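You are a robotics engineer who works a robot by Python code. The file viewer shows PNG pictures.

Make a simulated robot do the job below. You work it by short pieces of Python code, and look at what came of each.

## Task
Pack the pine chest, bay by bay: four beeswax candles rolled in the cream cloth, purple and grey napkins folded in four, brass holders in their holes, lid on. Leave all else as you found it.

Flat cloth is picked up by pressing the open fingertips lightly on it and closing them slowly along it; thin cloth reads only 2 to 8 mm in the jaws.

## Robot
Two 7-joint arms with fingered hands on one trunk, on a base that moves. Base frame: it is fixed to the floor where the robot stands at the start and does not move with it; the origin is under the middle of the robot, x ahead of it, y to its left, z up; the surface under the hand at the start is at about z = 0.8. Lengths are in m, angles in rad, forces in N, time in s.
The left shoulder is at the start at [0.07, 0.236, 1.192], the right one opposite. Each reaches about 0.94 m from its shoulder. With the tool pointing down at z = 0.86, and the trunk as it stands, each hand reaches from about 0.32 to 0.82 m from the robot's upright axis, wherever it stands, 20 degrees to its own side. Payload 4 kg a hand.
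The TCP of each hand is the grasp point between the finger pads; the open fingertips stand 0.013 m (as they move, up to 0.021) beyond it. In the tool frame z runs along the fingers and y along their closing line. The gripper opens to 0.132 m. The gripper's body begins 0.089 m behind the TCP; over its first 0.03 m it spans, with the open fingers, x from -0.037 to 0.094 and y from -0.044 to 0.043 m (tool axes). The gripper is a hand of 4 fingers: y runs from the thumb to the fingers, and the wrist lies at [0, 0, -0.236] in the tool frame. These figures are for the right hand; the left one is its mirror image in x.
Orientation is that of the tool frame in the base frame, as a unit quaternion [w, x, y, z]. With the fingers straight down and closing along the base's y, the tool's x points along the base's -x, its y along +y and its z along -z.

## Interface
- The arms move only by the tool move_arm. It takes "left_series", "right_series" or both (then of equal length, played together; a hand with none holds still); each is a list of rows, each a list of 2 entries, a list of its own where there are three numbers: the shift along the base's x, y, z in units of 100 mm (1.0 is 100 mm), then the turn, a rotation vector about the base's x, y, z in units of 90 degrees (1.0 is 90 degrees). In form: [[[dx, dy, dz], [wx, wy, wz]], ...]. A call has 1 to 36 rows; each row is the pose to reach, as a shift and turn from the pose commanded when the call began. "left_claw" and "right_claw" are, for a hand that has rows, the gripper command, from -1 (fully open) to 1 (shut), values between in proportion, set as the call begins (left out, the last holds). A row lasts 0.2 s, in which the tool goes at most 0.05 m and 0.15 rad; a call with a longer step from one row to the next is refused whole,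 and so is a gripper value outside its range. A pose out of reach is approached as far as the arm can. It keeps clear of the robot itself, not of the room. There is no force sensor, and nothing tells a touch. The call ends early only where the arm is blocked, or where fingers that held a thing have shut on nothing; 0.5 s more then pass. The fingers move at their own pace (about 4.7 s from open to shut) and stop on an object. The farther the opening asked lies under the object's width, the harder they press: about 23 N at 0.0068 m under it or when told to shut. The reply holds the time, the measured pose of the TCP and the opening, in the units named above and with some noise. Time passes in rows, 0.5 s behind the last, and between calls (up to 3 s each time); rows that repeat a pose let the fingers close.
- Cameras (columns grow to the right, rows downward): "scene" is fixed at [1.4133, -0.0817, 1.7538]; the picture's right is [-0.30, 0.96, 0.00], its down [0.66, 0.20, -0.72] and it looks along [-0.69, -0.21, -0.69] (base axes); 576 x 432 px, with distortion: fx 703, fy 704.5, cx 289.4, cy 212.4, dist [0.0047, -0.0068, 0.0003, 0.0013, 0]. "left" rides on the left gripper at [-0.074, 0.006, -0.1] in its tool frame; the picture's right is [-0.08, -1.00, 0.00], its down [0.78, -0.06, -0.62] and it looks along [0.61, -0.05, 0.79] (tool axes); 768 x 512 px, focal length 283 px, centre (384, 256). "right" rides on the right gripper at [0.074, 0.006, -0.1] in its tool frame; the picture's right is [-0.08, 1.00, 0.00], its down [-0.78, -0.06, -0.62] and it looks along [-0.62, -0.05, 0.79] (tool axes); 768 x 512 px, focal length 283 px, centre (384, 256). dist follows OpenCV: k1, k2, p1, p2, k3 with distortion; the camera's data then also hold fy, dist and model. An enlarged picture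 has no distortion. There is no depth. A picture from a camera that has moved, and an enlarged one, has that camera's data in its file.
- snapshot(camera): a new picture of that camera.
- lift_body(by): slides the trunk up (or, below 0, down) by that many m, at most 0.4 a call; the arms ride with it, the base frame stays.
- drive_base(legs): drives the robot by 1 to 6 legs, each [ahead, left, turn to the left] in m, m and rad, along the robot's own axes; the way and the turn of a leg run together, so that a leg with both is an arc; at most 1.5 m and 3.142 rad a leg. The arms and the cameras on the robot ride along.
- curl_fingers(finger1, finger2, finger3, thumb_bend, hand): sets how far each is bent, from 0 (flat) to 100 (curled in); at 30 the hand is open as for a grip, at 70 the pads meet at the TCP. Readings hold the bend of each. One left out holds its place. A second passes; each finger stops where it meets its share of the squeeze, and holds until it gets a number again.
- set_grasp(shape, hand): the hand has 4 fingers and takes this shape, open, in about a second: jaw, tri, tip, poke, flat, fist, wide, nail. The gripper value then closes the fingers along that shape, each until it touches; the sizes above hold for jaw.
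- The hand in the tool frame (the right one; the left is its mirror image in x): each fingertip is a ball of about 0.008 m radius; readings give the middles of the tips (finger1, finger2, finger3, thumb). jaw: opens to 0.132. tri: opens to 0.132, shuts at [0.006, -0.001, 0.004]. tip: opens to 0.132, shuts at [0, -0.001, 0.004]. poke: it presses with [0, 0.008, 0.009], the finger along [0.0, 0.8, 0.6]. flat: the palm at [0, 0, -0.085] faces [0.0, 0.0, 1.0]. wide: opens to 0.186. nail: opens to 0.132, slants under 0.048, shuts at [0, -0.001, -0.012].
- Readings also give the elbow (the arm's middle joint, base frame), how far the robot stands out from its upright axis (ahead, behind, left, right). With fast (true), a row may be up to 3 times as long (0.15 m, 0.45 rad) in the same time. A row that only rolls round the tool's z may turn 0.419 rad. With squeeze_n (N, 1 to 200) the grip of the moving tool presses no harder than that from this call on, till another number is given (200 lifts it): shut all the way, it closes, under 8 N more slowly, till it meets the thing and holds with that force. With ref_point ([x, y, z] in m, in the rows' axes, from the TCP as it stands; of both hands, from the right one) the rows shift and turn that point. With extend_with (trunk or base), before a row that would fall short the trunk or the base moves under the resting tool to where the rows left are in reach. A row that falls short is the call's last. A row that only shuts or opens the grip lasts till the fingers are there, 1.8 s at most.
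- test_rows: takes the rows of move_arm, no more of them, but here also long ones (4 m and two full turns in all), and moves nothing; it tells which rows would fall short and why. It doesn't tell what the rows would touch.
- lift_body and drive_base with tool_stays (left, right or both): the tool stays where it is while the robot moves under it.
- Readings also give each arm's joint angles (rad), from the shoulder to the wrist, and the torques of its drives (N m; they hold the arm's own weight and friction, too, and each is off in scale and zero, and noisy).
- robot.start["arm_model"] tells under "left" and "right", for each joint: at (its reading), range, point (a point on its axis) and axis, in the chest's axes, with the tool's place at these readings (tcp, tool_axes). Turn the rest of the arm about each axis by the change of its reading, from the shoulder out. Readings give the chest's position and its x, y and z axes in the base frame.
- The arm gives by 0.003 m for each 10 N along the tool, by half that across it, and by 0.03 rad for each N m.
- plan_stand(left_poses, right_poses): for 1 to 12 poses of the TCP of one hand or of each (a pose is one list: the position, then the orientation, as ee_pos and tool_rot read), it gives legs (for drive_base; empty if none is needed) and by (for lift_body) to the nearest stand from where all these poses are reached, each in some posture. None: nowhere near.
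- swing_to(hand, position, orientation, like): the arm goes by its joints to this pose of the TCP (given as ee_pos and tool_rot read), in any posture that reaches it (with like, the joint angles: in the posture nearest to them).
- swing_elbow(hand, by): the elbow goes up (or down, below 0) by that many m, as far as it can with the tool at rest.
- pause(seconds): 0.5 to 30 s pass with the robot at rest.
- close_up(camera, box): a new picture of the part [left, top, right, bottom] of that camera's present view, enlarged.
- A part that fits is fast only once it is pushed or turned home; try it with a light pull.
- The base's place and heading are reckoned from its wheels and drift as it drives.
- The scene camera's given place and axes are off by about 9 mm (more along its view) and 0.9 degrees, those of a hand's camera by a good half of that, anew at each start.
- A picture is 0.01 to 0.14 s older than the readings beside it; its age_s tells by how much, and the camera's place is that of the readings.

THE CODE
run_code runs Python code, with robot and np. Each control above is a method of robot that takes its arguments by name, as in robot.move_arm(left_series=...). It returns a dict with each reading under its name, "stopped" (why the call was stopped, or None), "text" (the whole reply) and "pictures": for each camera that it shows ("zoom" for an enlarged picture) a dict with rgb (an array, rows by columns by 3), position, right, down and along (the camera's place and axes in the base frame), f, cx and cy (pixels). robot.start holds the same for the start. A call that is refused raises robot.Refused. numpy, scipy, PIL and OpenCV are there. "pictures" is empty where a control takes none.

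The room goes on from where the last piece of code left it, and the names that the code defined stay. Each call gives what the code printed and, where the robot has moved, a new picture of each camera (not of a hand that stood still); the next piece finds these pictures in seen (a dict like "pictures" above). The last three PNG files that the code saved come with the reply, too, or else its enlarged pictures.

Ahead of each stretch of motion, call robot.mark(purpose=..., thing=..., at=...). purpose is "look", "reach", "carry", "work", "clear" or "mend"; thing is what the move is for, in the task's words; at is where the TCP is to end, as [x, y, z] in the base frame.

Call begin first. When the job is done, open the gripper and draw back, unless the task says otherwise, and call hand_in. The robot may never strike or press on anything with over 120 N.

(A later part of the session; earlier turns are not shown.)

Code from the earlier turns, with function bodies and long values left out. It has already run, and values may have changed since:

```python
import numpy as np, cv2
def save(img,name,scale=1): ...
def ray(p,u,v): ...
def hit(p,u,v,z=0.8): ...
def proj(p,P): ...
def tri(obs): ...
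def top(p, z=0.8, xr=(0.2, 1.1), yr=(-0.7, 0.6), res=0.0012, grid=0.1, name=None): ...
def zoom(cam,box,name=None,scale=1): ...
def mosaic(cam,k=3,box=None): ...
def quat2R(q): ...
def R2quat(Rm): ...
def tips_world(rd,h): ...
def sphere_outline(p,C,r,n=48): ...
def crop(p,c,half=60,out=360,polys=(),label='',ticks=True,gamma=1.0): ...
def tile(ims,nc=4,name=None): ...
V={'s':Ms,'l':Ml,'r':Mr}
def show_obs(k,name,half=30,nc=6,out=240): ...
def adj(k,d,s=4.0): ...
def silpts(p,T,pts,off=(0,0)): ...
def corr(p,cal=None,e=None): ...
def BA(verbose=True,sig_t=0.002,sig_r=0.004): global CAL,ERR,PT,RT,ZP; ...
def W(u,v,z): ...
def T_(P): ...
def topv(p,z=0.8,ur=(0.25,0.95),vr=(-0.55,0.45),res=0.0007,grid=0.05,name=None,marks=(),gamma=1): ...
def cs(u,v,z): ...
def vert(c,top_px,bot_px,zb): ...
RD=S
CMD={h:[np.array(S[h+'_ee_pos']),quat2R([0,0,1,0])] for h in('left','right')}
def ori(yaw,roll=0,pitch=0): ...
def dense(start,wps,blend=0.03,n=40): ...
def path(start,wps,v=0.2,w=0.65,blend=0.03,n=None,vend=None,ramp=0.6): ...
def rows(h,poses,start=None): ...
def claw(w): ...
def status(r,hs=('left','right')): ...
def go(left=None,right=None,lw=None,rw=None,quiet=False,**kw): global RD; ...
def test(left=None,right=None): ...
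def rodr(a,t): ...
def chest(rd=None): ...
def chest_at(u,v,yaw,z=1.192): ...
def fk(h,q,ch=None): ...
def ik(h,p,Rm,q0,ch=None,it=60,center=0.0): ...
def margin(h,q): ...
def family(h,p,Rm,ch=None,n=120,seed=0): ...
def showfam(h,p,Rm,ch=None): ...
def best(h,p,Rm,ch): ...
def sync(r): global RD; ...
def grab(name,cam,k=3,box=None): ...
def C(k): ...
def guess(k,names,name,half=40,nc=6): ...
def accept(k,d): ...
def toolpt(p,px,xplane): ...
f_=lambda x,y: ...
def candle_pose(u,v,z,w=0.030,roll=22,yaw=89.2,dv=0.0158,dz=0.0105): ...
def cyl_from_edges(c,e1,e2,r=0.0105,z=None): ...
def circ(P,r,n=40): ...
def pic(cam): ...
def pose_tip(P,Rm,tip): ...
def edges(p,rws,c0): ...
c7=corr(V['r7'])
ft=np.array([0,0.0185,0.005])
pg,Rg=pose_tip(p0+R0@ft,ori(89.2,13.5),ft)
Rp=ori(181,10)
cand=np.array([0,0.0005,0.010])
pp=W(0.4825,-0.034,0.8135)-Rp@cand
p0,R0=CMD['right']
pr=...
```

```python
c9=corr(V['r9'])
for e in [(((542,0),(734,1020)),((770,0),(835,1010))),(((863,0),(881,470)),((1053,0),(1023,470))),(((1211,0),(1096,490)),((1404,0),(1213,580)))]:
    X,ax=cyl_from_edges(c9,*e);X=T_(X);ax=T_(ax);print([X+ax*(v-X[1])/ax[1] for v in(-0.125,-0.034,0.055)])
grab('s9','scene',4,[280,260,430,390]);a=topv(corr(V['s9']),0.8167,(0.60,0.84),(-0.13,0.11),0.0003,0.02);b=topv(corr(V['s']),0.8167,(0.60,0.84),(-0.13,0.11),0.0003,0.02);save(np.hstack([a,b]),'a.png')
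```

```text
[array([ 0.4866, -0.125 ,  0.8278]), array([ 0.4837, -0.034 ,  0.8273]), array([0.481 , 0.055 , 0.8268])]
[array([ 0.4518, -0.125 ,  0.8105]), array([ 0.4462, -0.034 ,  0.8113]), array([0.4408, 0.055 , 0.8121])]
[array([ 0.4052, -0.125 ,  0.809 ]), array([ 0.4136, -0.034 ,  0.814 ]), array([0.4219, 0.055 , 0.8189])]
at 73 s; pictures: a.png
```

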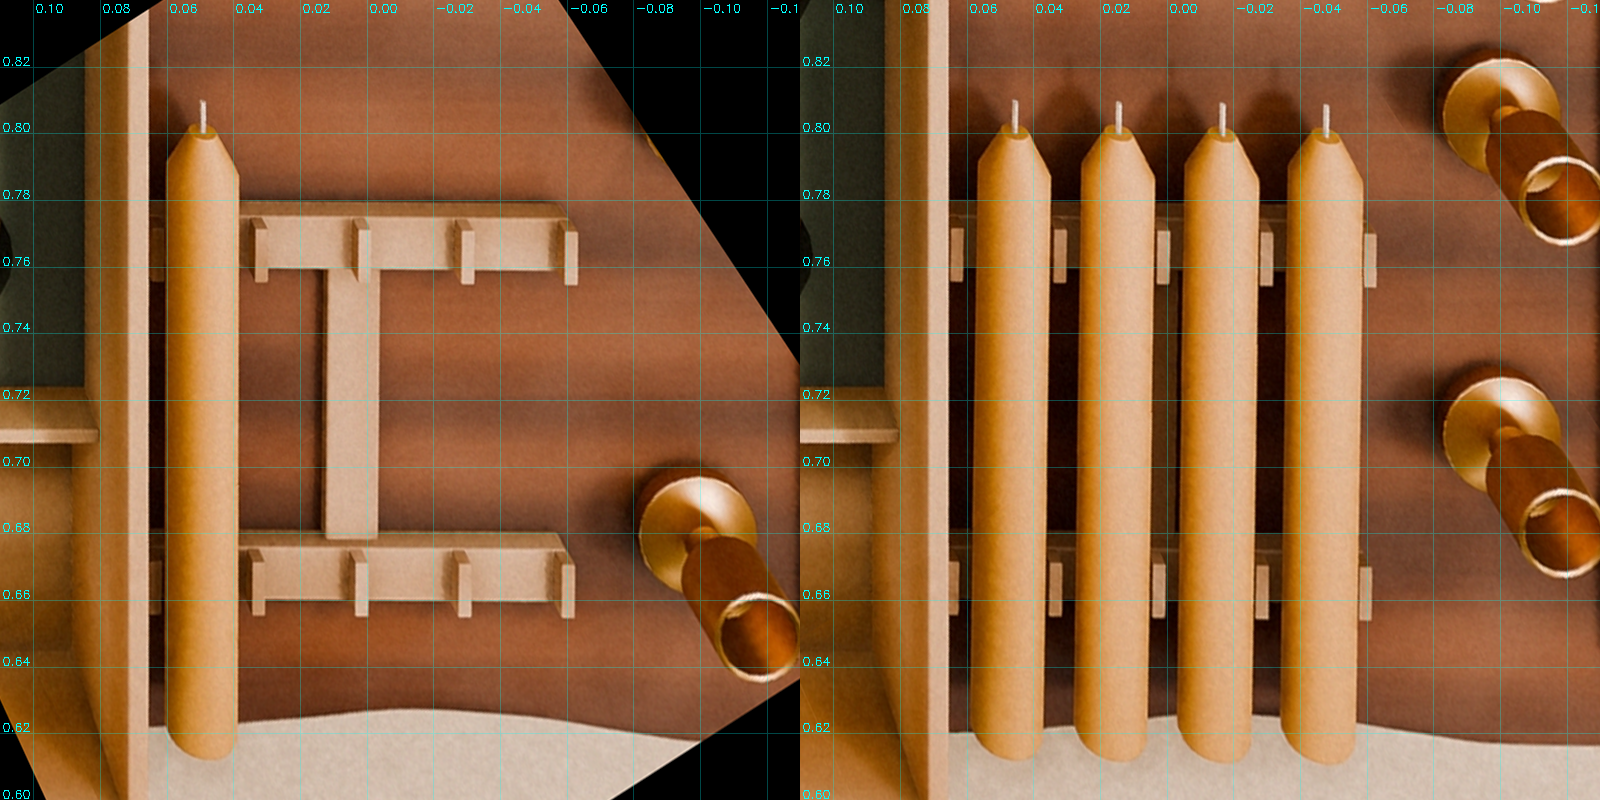

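```python
p0,R0=CMD['right']
pp=p0+W(-0.0025,0,-0.014)
go(right=path(CMD['right'],[(pp,R0)],v=0.04))
robot.mark(purpose='clear',thing='third beeswax candle',at=(pp+[0,0,0.06]).tolist())
go(right=[(pp,R0)],rw=0.027)
print(RD['right_fingertips'])
FT2=np.array([0,0.0207,0.005])
pg,Rg=pose_tip(W(0.711,0.0467+0.014,0.8305),ori(89.5,30),FT2)
pr=path(CMD['right'],[(pp+W(0.002,0,0.07),R0,0.04),(pg+W(-0.03,-0.03,0.075),Rg,0.04),(pg+W(0,-0.008,0.022),Rg)],v=0.2,vend=(0.06,0.02))
test(right=pr)
robot.mark(purpose='reach',thing='fourth beeswax candle',at=pg.tolist())
go(right=pr)
grab('r10','right',3,[128,0,640,342]);save(V['r10']['rgb'],'a.png')
print(T_(tips_world(RD,'right')),RD['right_fingertips'])
grab('s10','scene',4,[330,150,500,278]);topv(corr(V['s10']),0.8108,(0.30,0.55),(-0.2,0.15),0.0004,0.02,name='c.png')
```

```text
right uvz [ 0.4823 -0.034   0.8218] err mm [ 0.1 -0.   0.5] deg [-0.3 -0.1  0. ] w 0.018 bend [65.0, 65.0, 65.0, 65.0] q [ 1.89  0.19 -2.22  1.68 -0.97  0.42 -0.07]
t 74.1 stopped None base [-0.0036, -0.0008, -0.226] chest z 1.1931
right uvz [ 0.4825 -0.0339  0.8214] err mm [0.3 0.1 0.1] deg [-0.3 -0.1  0. ] w 0.0264 bend [63.0, 62.0, 62.0, 62.0] q [ 1.88  0.19 -2.22  1.68 -0.97  0.42 -0.08]
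t 75.3 stopped None base [-0.0036, -0.0008, -0.226] chest z 1.1931
[[0.0229, 0.0213, 0.0047], [-0.0003, 0.0214, 0.005], [-0.0229, 0.0207, 0.0061], [0.0007, -0.0221, 0.0031]]
every row is in reach
right fingertips at the last pose, as now bent (base frame): [[0.676, -0.138, 0.853], [0.698, -0.145, 0.853], [0.72, -0.152, 0.853], [0.687, -0.182, 0.833]]
right uvz [0.7106 0.0327 0.8471] err mm [-0.2  0.5  0.6] deg [ 0.1  0.1 -0.1] w 0.028 bend [62.0, 62.0, 62.0, 61.0] q [ 1.56  0.14 -1.89  0.74 -0.94  0.61  0.87]
t 81.4 stopped None base [-0.0036, -0.0008, -0.226] chest z 1.1923
[[0.6881 0.0553 0.8541]
 [0.7111 0.0538 0.8535]
 [0.7337 0.0534 0.8522]
 [0.71   0.0147 0.8332]] [[0.0228, 0.0228, 0.0051], [-0.0003, 0.0214, 0.005], [-0.0229, 0.0207, 0.0061], [0.0004, -0.0226, 0.003]]
at 81 s; pictures: scene, right, a.png, c.png
```

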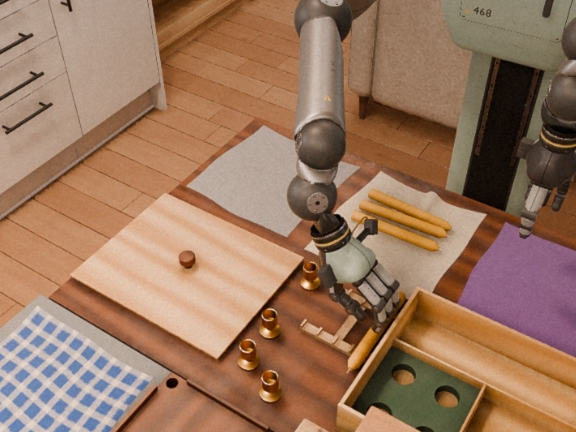

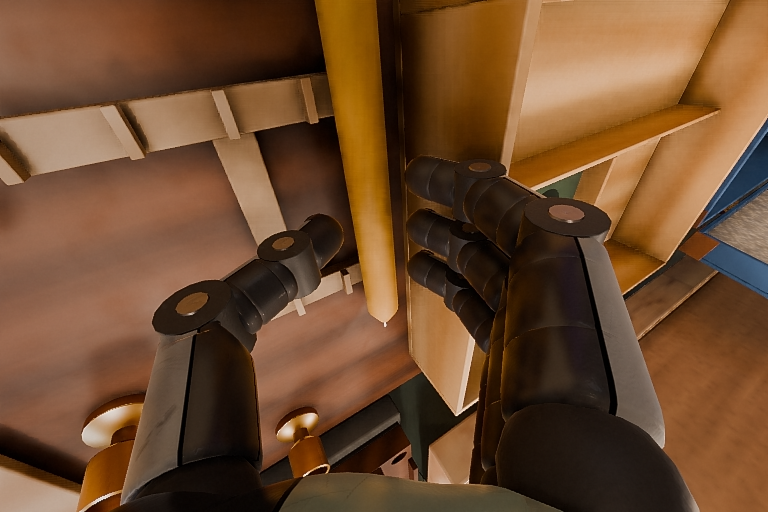

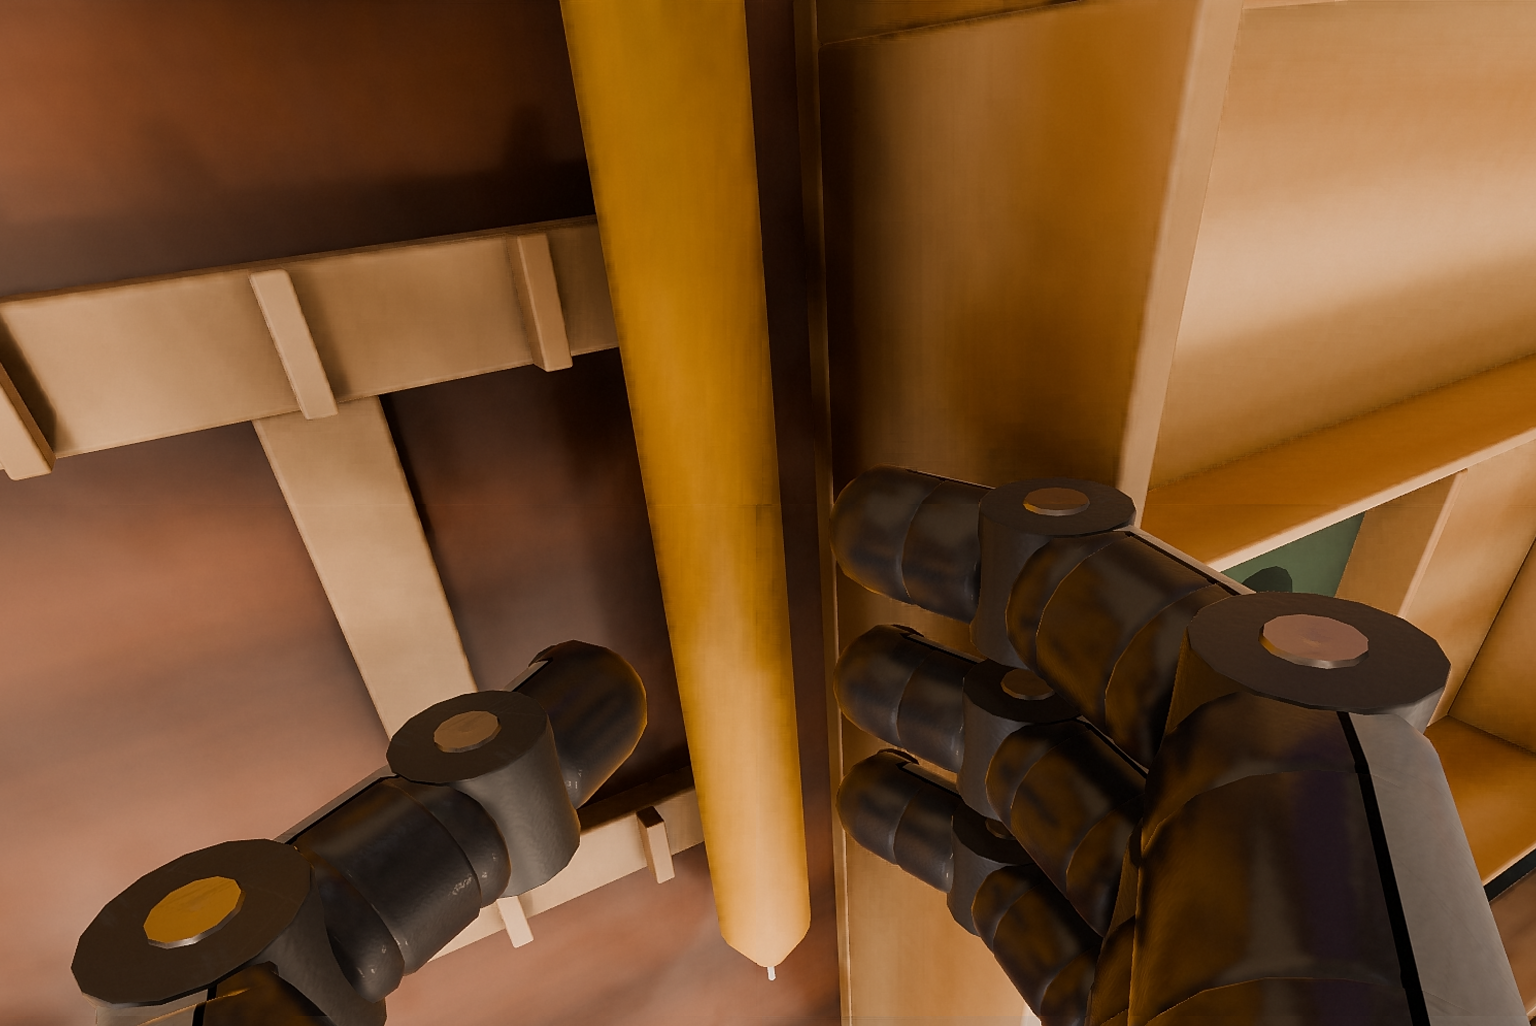

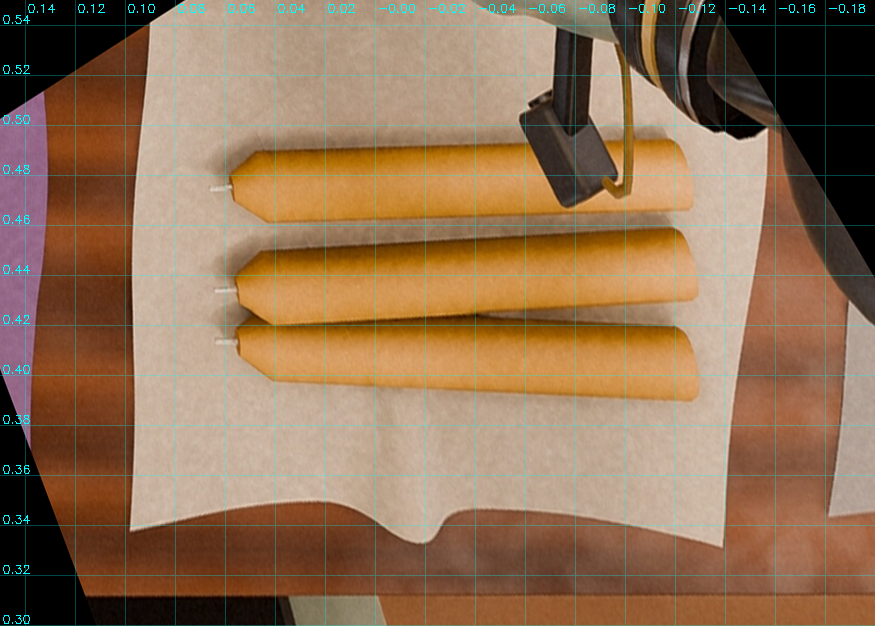

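```python
c10=corr(V['r10'])
X,ax=cyl_from_edges(c10,((560,0),(721,930)),((745,0),(810,925)));X=T_(X);ax=T_(ax);print(X+ax*(0.68-X[0])/ax[0],X+ax*(0.712-X[0])/ax[0],ax/ax[0])
print('wick',T_(hit(c10,772,978,0.817)))
print('wall top outer',T_(hit(c10,1197,0,0.8685)),T_(hit(c10,1117,475,0.8685)),'inner',T_(hit(c10,1244,0,0.8685)),'foot',T_(hit(c10,793,0,0.7985)),T_(hit(c10,838,1000,0.7985)))
print('rail',T_(tri([(c10,338,413),(c7,608,348)])[0]),T_(tri([(c10,571,367),(c7,811,315)])[0]))
print('f1 PIP',toolpt(V['r10'],(1314,638),0.034),'DIP',toolpt(V['r10'],(1056,500),0.033),'DIP outer',toolpt(V['r10'],(1135,508),0.032))
t,Rt=V['r10']['tool'];print(T_(t+Rt@toolpt(V['r10'],(1135,508),0.032)))
```

```text
[0.68   0.0457 0.8165] [0.712  0.0458 0.8158] [ 1.      0.0039 -0.0206]
wick [0.8114 0.0448 0.817 ]
wall top outer [0.639  0.0749 0.8685] [0.6816 0.0751 0.8685] inner [0.6393 0.0813 0.8685] foot [0.6322 0.076  0.7985] [0.8637 0.0745 0.7985]
rail [ 0.6654 -0.0035  0.8304] [0.6641 0.0205 0.8386]
f1 PIP [ 0.034   0.0455 -0.0446] DIP [ 0.033   0.0354 -0.0126] DIP outer [ 0.032   0.0433 -0.0137]
[0.679  0.0637 0.8807]
at 81 s; pictures: none, as the robot has not moved
```

```python
FT2=np.array([0,0.0216,0.0054])
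pg,Rg=pose_tip(W(0.711,0.0606,0.8292),ori(90.5,26.5),FT2)
go(right=path(CMD['right'],[(pg,Rg)],v=0.05))
print(T_(tips_world(RD,'right')))
go(right=[(pg,Rg)]*2,rw=0.0,squeeze_n=8)
print(T_(tips_world(RD,'right')),RD['right_fingertips'])
z=zoom('right',[250,130,520,310],'a.png')
```

```text
right uvz [0.7118 0.0385 0.8249] err mm [ 0.6 -0.4  0.5] deg [ 0.  -0.3 -0.2] w 0.028 bend [62.0, 62.0, 62.0, 61.0] q [ 1.54  0.05 -1.98  0.64 -0.92  0.64  0.86]
t 82.9 stopped None base [-0.0036, -0.0008, -0.226] chest z 1.1929
[[0.6888 0.061  0.8304]
 [0.7119 0.0599 0.83  ]
 [0.7345 0.0599 0.8288]
 [0.7115 0.0196 0.8121]]
right uvz [0.7118 0.0393 0.8252] err mm [0.6 0.5 0.8] deg [-0.1  0.2 -0. ] w 0.0176 bend [64.0, 65.0, 65.0, 65.0] q [ 1.55  0.03 -2.    0.61 -0.93  0.67  0.86]
t 84.3 stopped None base [-0.0036, -0.0007, -0.226] chest z 1.1929
[[0.6882 0.0574 0.829 ]
 [0.7114 0.0572 0.8277]
 [0.7341 0.0566 0.8277]
 [0.7113 0.0262 0.8144]] [[0.0235, 0.018, 0.0048], [0.0003, 0.0171, 0.0057], [-0.0224, 0.0164, 0.0053], [0.0006, -0.0166, 0.0038]]
at 84 s; pictures: scene, right, a.png
```

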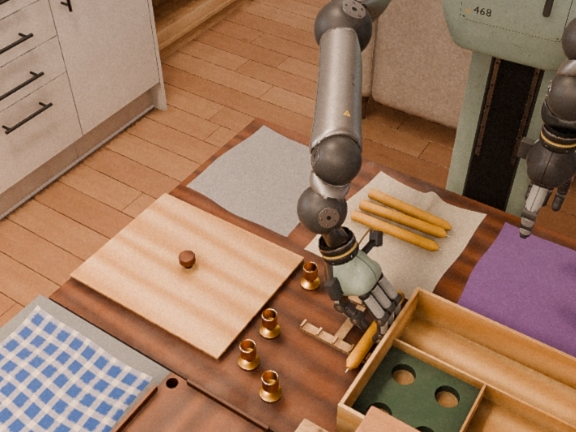

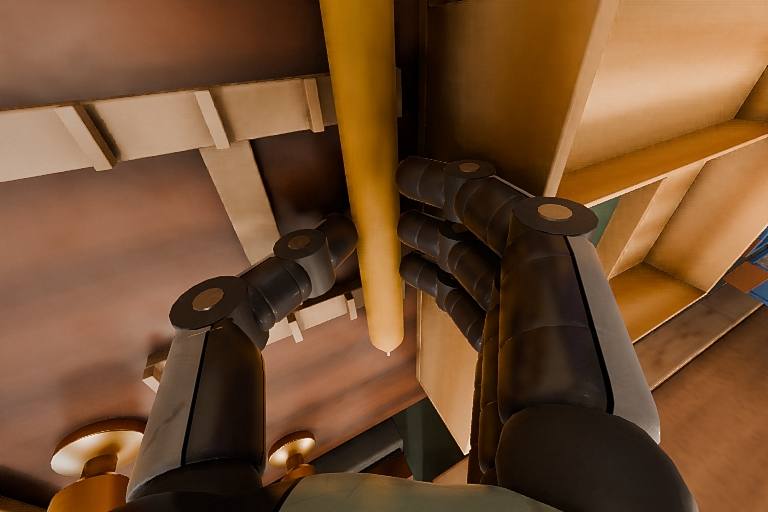

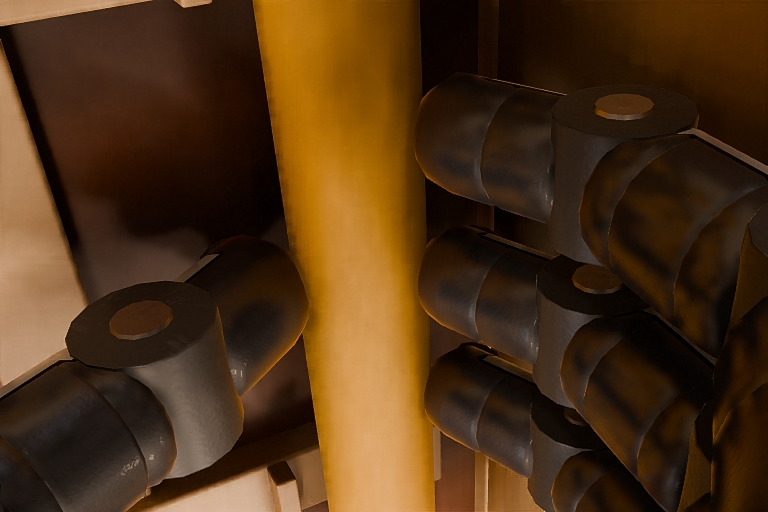

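```python
Rp=ori(181,11);cand=np.array([0,0.0005,0.010])
pp=W(0.5145,-0.034,0.8135)-Rp@cand
p0,R0=CMD['right']
pr=path(CMD['right'],[(p0+W(-0.004,-0.014,0.08),R0,0.04),(pp+W(0.02,0,0.085),Rp,0.05),(pp+W(0,0,0.012),Rp)],v=0.2,vend=(0.06,0.01))
test(right=pr)
robot.mark(purpose='carry',thing='fourth beeswax candle',at=pp.tolist())
go(right=pr)
grab('r11','right',3,[128,0,640,380]);save(V['r11']['rgb'],'a.png')
print(RD['right_fingertips'],T_(tips_world(RD,'right')))
```

```text
every row is in reach
right fingertips at the last pose, as now bent (base frame): [[0.464, -0.192, 0.834], [0.471, -0.17, 0.833], [0.476, -0.148, 0.833], [0.502, -0.179, 0.829]]
right uvz [ 0.5164 -0.0336  0.8356] err mm [-0.5  0.4  0.4] deg [-0.1 -0.1  0.2] w 0.0176 bend [64.0, 65.0, 65.0, 65.0] q [ 1.89  0.16 -2.23  1.54 -1.01  0.52 -0.18]
t 88.9 stopped None base [-0.0036, -0.0008, -0.226] chest z 1.1918
[[0.0235, 0.018, 0.0048], [0.0003, 0.0171, 0.0057], [-0.0224, 0.0164, 0.0053], [0.0006, -0.0166, 0.0038]] [[ 0.4983 -0.0574  0.8344]
 [ 0.4985 -0.0342  0.8333]
 [ 0.4988 -0.0115  0.8335]
 [ 0.5319 -0.0339  0.8287]]
at 89 s; pictures: scene, right, a.png
```

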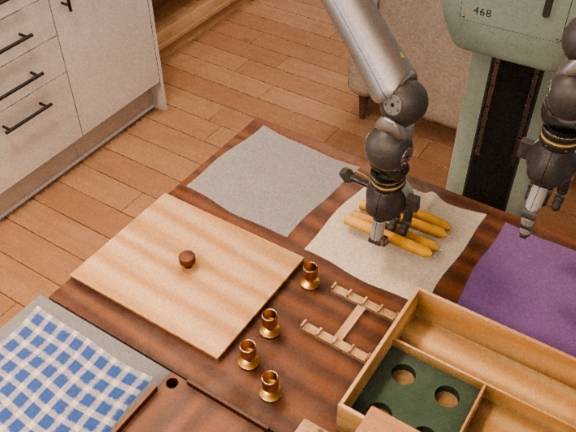

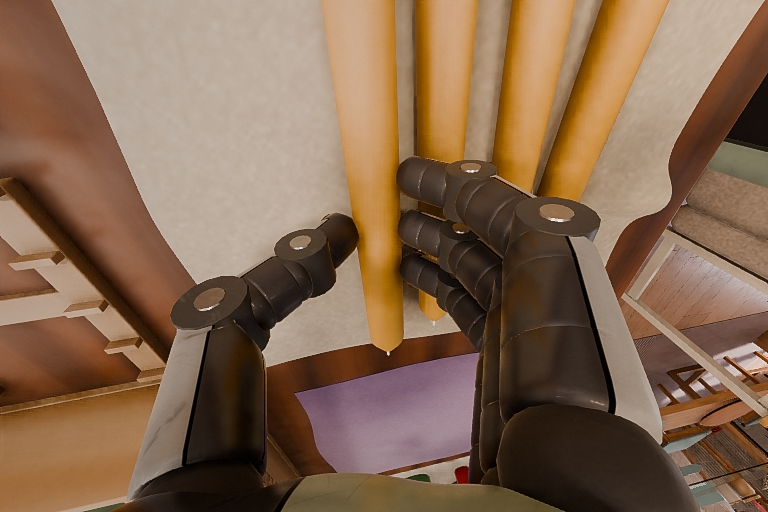

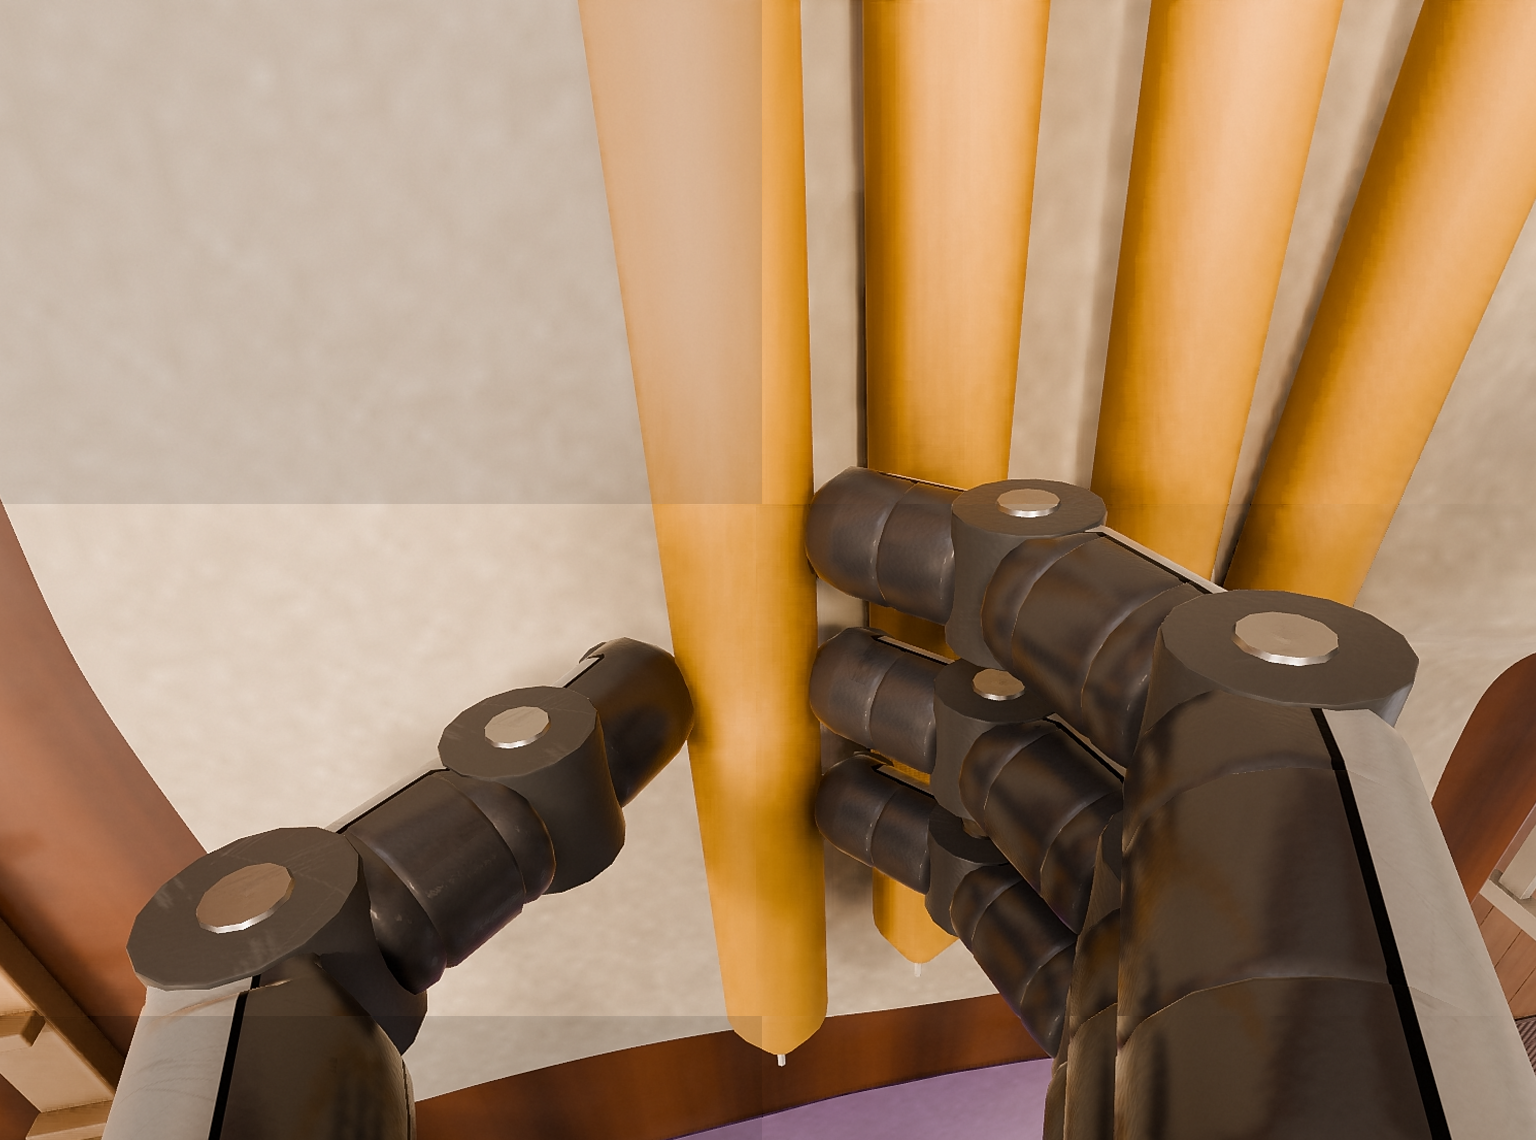

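```python
p0,R0=CMD['right']
pp=p0+W(-0.0015,0,-0.0138)
go(right=path(CMD['right'],[(pp,R0)],v=0.04))
robot.mark(purpose='clear',thing='fourth beeswax candle',at=(pp+[0,0,0.05]).tolist())
go(right=[(pp,R0)],rw=0.028)
Rr=ori(182,2.5);Rl=ori(174,2.5)
FT=np.array([0,0.0222,0.005])
pr_,_=pose_tip(W(0.339,-0.095,0.811),Rr,FT);pl_,_=pose_tip(W(0.341,0.046,0.811),Rl,FT)
pr=path(CMD['right'],[(pp+W(0,0,0.055),R0,0.03),(pr_+W(0.02,0,0.06),Rr,0.04),(pr_+W(0,0,0.02),Rr)],v=0.15,vend=(0.06,0.01))
pl=path(CMD['left'],[(pl_+W(0.01,0.02,0.07),Rl,0.04),(pl_+W(0,0,0.02),Rl)],v=0.15,vend=(0.06,0.01),n=len(pr))
test(left=pl,right=pr)
robot.mark(purpose='reach',thing='cream cloth, near edge',at=pr_.tolist())
go(left=pl,right=pr,lw=0.029)
grab('r12','right',3,[128,0,640,380]);save(V['r12']['rgb'],'a.png',0.8)
grab('l12','left',3,[128,0,640,380]);save(V['l12']['rgb'],'b.png',0.8)
for h in('left','right'): print(T_(tips_world(RD,h)),RD[h+'_joint torques'])
```

```text
right uvz [ 0.5145 -0.0337  0.8218] err mm [-0.9  0.3  0.4] deg [-0.1 -0.1  0.2] w 0.0176 bend [64.0, 65.0, 65.0, 65.0] q [ 1.87  0.16 -2.24  1.54 -1.    0.49 -0.17]
t 89.9 stopped None base [-0.0036, -0.0008, -0.226] chest z 1.1918
right uvz [ 0.5148 -0.0336  0.8215] err mm [-0.6  0.4  0.1] deg [-0.1 -0.1  0.2] w 0.0272 bend [61.0, 62.0, 62.0, 62.0] q [ 1.87  0.16 -2.24  1.54 -1.    0.49 -0.18]
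t 92.0 stopped None base [-0.0036, -0.0008, -0.226] chest z 1.1918
every row is in reach
left fingertips at the last pose, as now bent (base frame): [[0.329, -0.021, 0.832], [0.321, -0.042, 0.832], [0.312, -0.063, 0.833], [0.401, -0.075, 0.83]]
right fingertips at the last pose, as now bent (base frame): [[0.294, -0.207, 0.83], [0.3, -0.185, 0.83], [0.305, -0.162, 0.831], [0.345, -0.196, 0.83]]
left uvz [0.3618 0.0438 0.8359] err mm [-1.4  0.2  0.9] deg [ 0.  -0.2  0.1] w 0.0284 bend [61.0, 61.0, 61.0, 61.0] q [ 1.84  0.2  -1.99  2.12 -1.12  0.08  0.15]
right uvz [ 0.3614 -0.0941  0.8347] err mm [ 0.1  0.1 -0.3] deg [ 0.3  0.2 -0.1] w 0.028 bend [62.0, 62.0, 62.0, 61.0] q [ 1.97  0.41 -2.19  2.3  -0.98  0.03  0.22]
t 95.4 stopped None base [-0.0036, -0.0008, -0.226] chest z 1.1919
[[0.3412 0.0693 0.8321]
 [0.3386 0.0465 0.8321]
 [0.3362 0.0235 0.8313]
 [0.3861 0.0413 0.832 ]] [18.8, 0.68, 6.78, -0.73, -0.03, 0.03, 0.06]
[[ 0.3405 -0.1172  0.8311]
 [ 0.3388 -0.0948  0.8302]
 [ 0.338  -0.0723  0.8308]
 [ 0.3856 -0.0929  0.83  ]] [15.55, -0.15, 6.85, -0.13, 0.04, 0.0, 0.05]
at 95 s; pictures: scene, right, left, a.png, b.png
```

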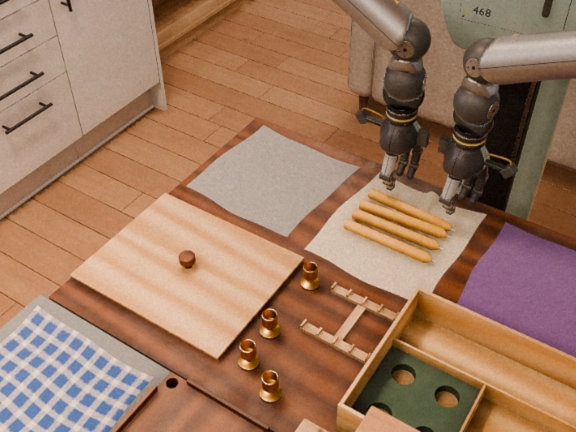

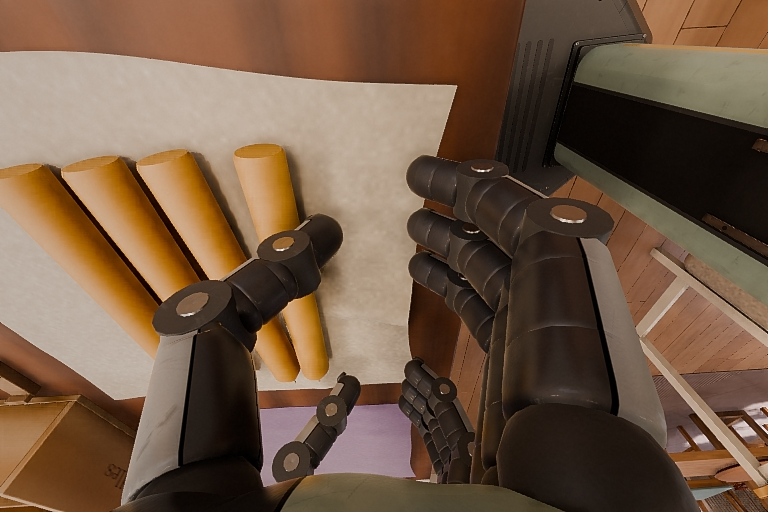

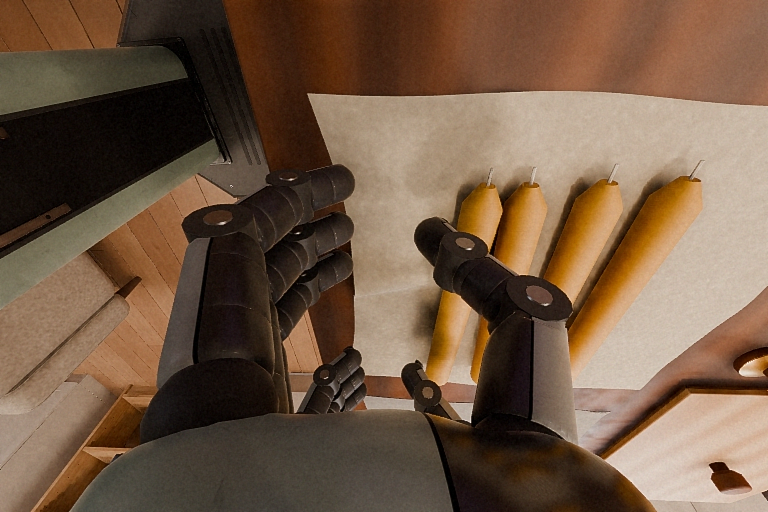

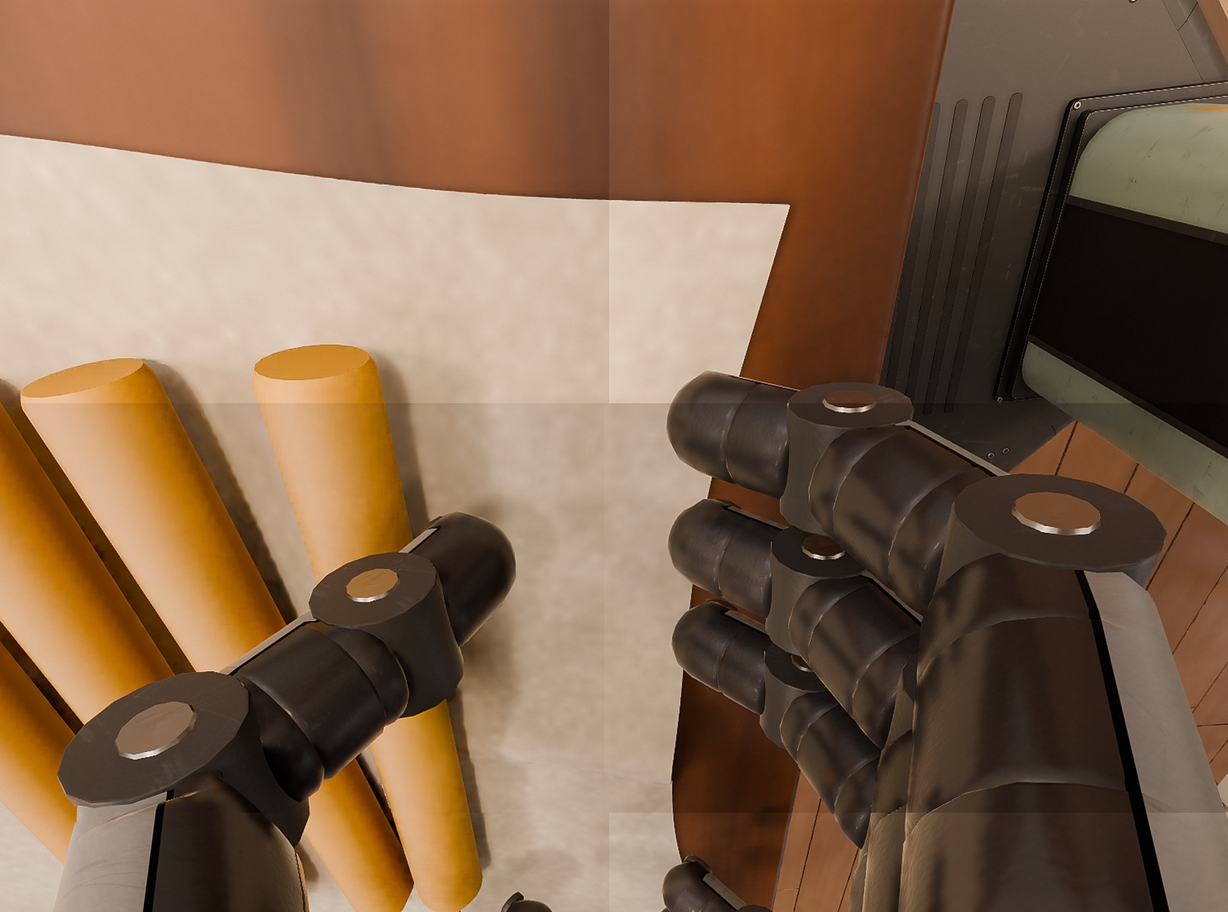

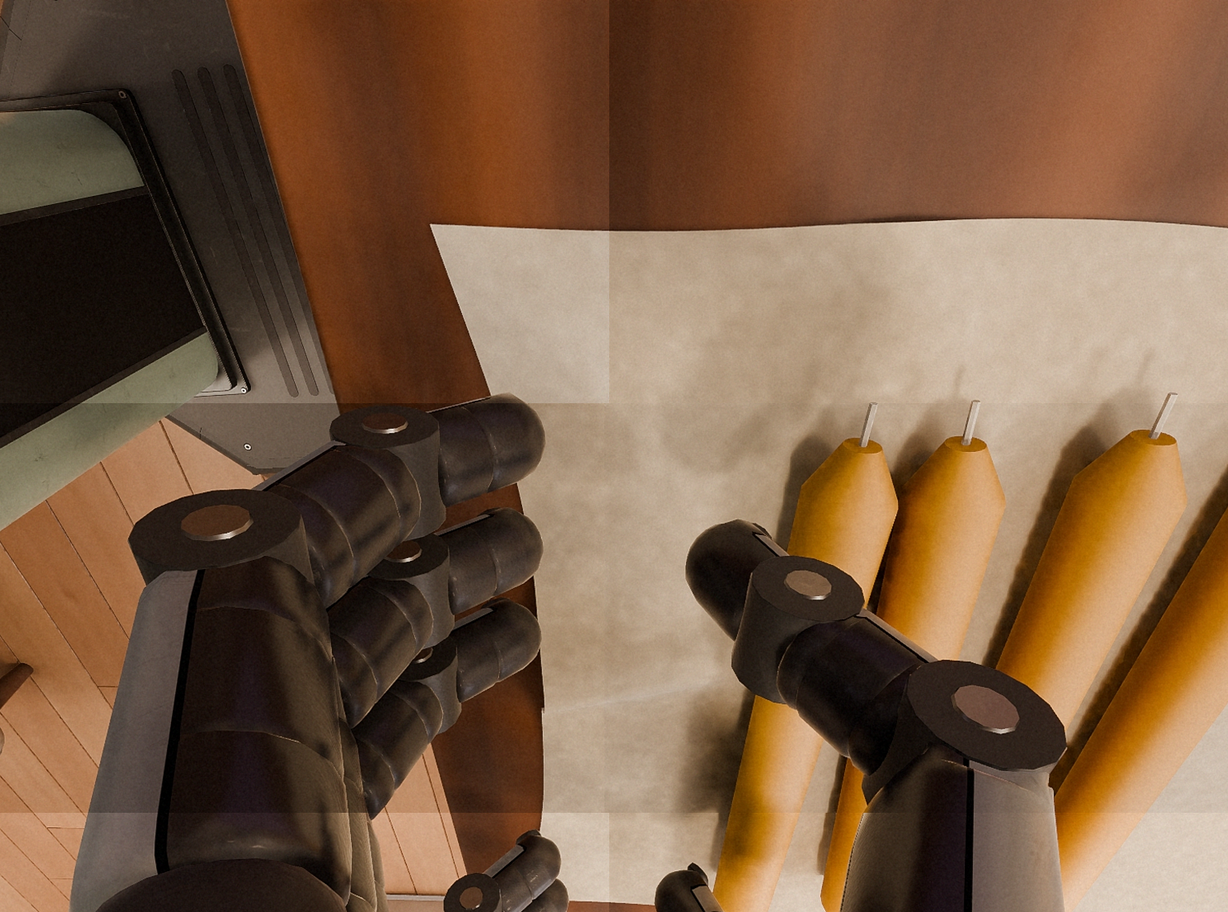

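```python
a=topv(corr(V['l12']),0.8,(0.29,0.47),(-0.05,0.12),0.00025,0.02,marks=T_(tips_world(RD,'left')))
b=topv(corr(V['r12']),0.801,(0.29,0.47),(-0.17,0.0),0.00025,0.02,marks=T_(tips_world(RD,'right')))
save(np.hstack([a,b]),'a.png')
zl=zoom('left',[300,335,450,415]);zl['cam']='left';zl['tool']=V['l12']['tool'];V['zl']=zl
cc=corr(zl);pl=[sphere_outline(cc,x,0.008) for x in tips_world(RD,'right')]
save(crop(zl,(384,256),384,1200,pl,gamma=0.6)[200:1000],'b.png')
grab('s12','scene',6,[370,150,500,230]);cc=corr(V['s12']);pl=[sphere_outline(cc,x,0.008) for h in('left','right') for x in tips_world(RD,h)]
save(crop(V['s12'],(390,240),390,1400,pl,gamma=0.7)[270:1130],'c.png')
```

```text
at 95 s; pictures: a.png, b.png, c.png
```

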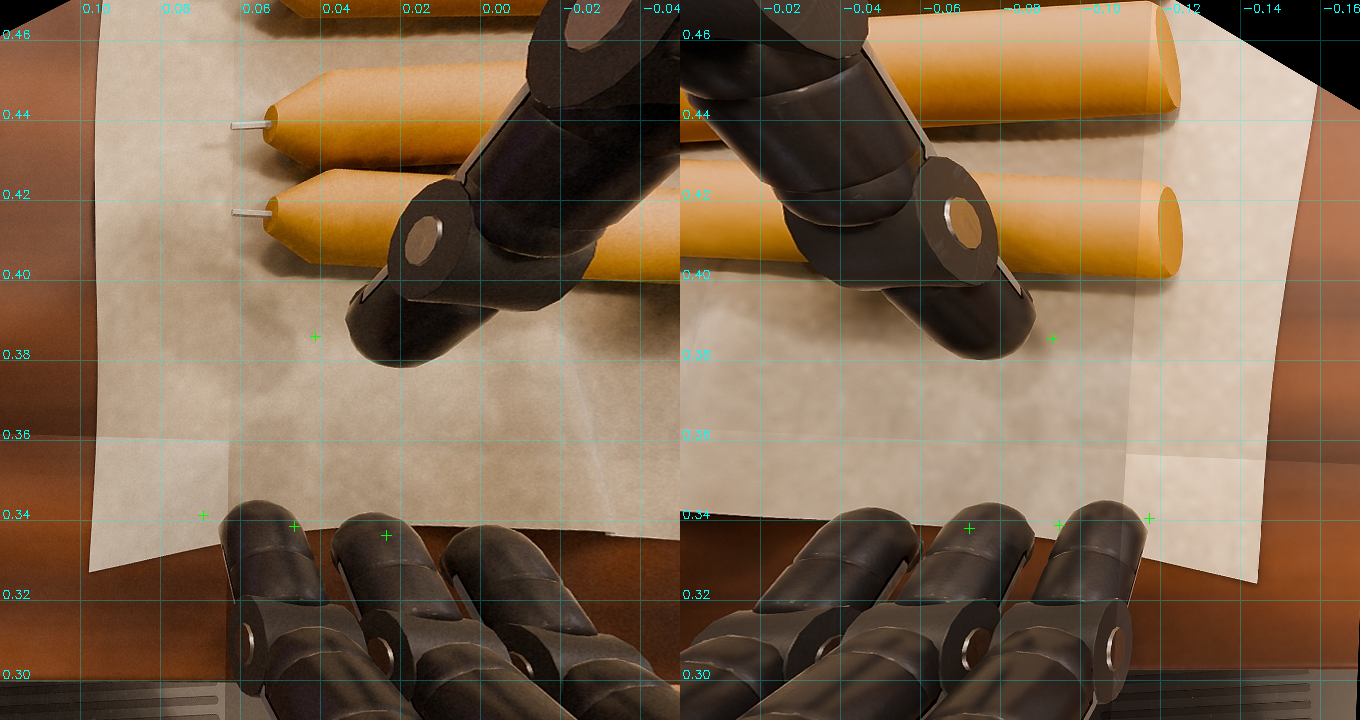

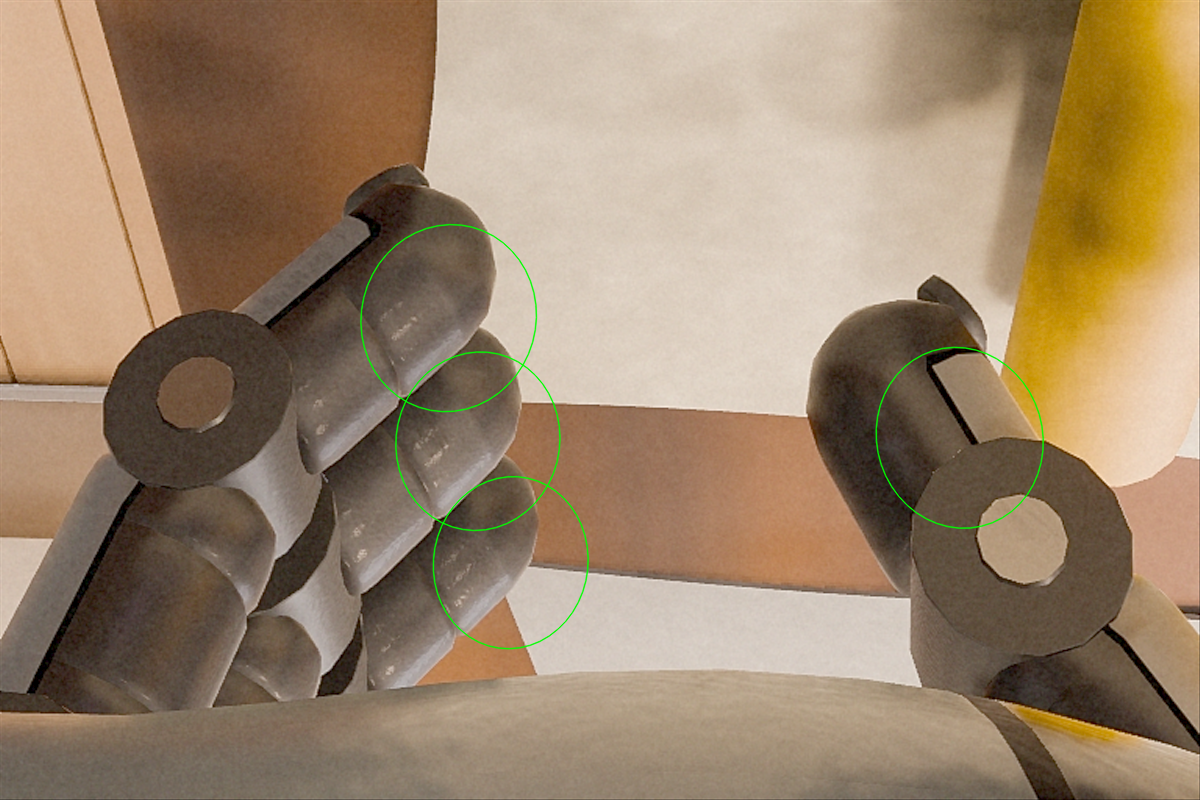

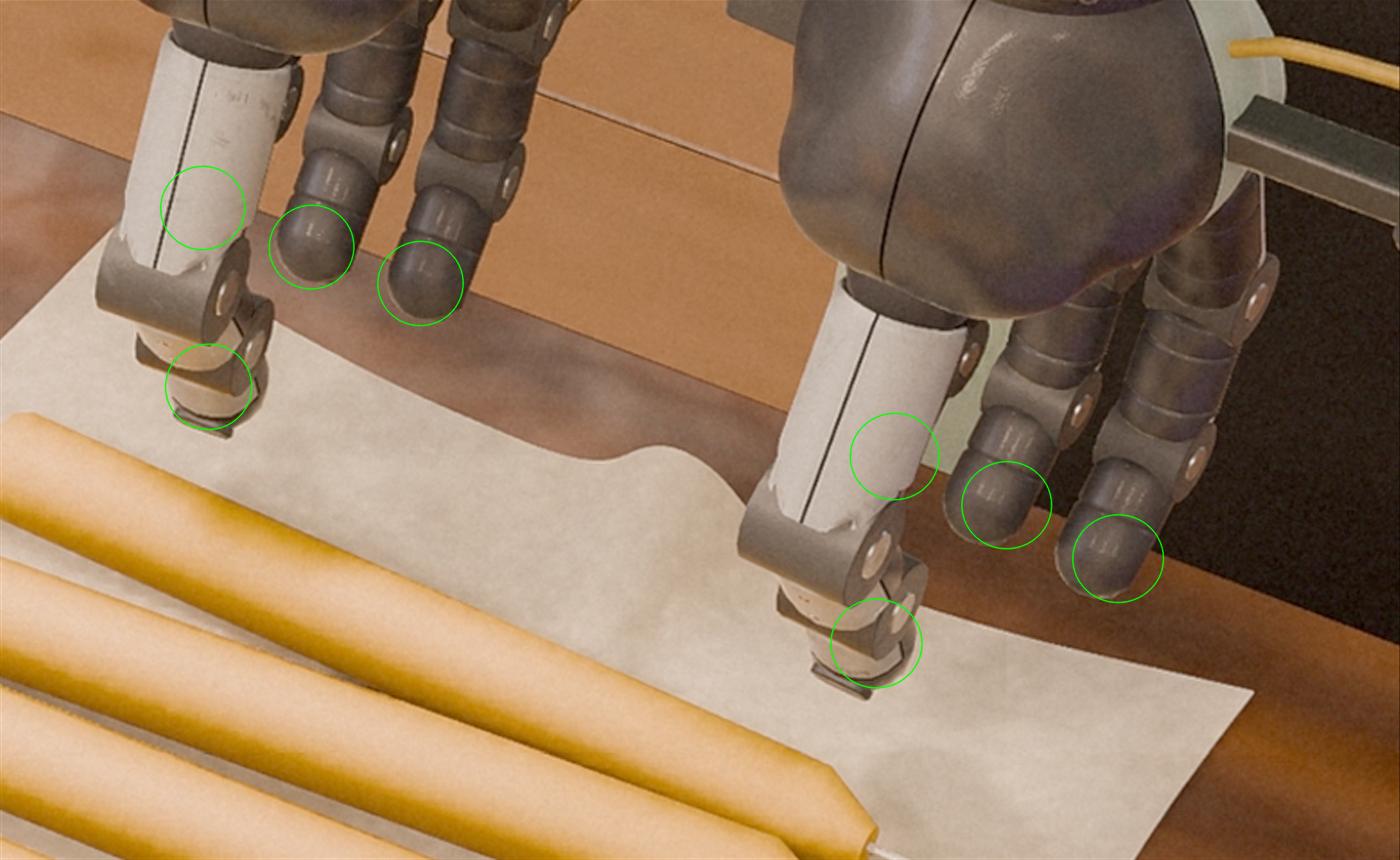

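```python
Rr=ori(177,2.0);Rl=ori(182,1.0)
FT=np.array([0,0.0218,0.005])
pr_,_=pose_tip(W(0.340,-0.095,0.8095),Rr,FT);pl_,_=pose_tip(W(0.3445,0.046,0.8085),Rl,FT)
pr=path(CMD['right'],[(pr_,Rr)],v=0.03);pl=path(CMD['left'],[(pl_,Rl)],v=0.03,n=len(pr))
go(left=pl,right=pr)
for h in('left','right'): print(T_(tips_world(RD,h)),RD[h+'_fingertips'],RD[h+'_joint torques'])
a=zoom('left',[290,310,470,430],'a.png');a=zoom('right',[290,320,470,440],'b.png');a=zoom('scene',[365,160,495,240],'c.png',1.8)
```

```text
left uvz [0.3651 0.0464 0.8144] err mm [-1.2 -0.3  1.3] deg [ 0.  -0.   0.1] w 0.0288 bend [61.0, 61.0, 61.0, 61.0] q [ 1.79  0.2  -2.02  2.11 -1.12  0.    0.26]
right uvz [ 0.3624 -0.0958  0.8154] err mm [0.5 0.3 1.7] deg [ 0.  -0.2 -0.2] w 0.0284 bend [62.0, 62.0, 62.0, 61.0] q [ 1.92  0.4  -2.21  2.28 -0.98 -0.03  0.29]
t 97.2 stopped None base [-0.0036, -0.0008, -0.226] chest z 1.192
[[0.3413 0.0688 0.81  ]
 [0.3419 0.0459 0.8101]
 [0.3427 0.0228 0.8093]
 [0.3896 0.0473 0.8111]] [[-0.0232, 0.0229, 0.0048], [-0.0003, 0.0232, 0.0047], [0.0228, 0.0232, 0.0055], [0.0, -0.0245, 0.0029]] [18.74, 0.71, 6.23, -0.1, -0.04, 0.02, 0.1]
[[ 0.3396 -0.117   0.8116]
 [ 0.3399 -0.0944  0.8106]
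 [ 0.3411 -0.072   0.811 ]
 [ 0.3855 -0.0969  0.8118]] [[0.0224, 0.0215, 0.0045], [-0.0001, 0.0224, 0.0055], [-0.0226, 0.0225, 0.0051], [-0.0002, -0.0232, 0.0029]] [14.53, -0.13, 5.63, 0.83, -0.06, 0.15, 0.02]
at 97 s; pictures: scene, right, left, a.png, b.png, c.png
```

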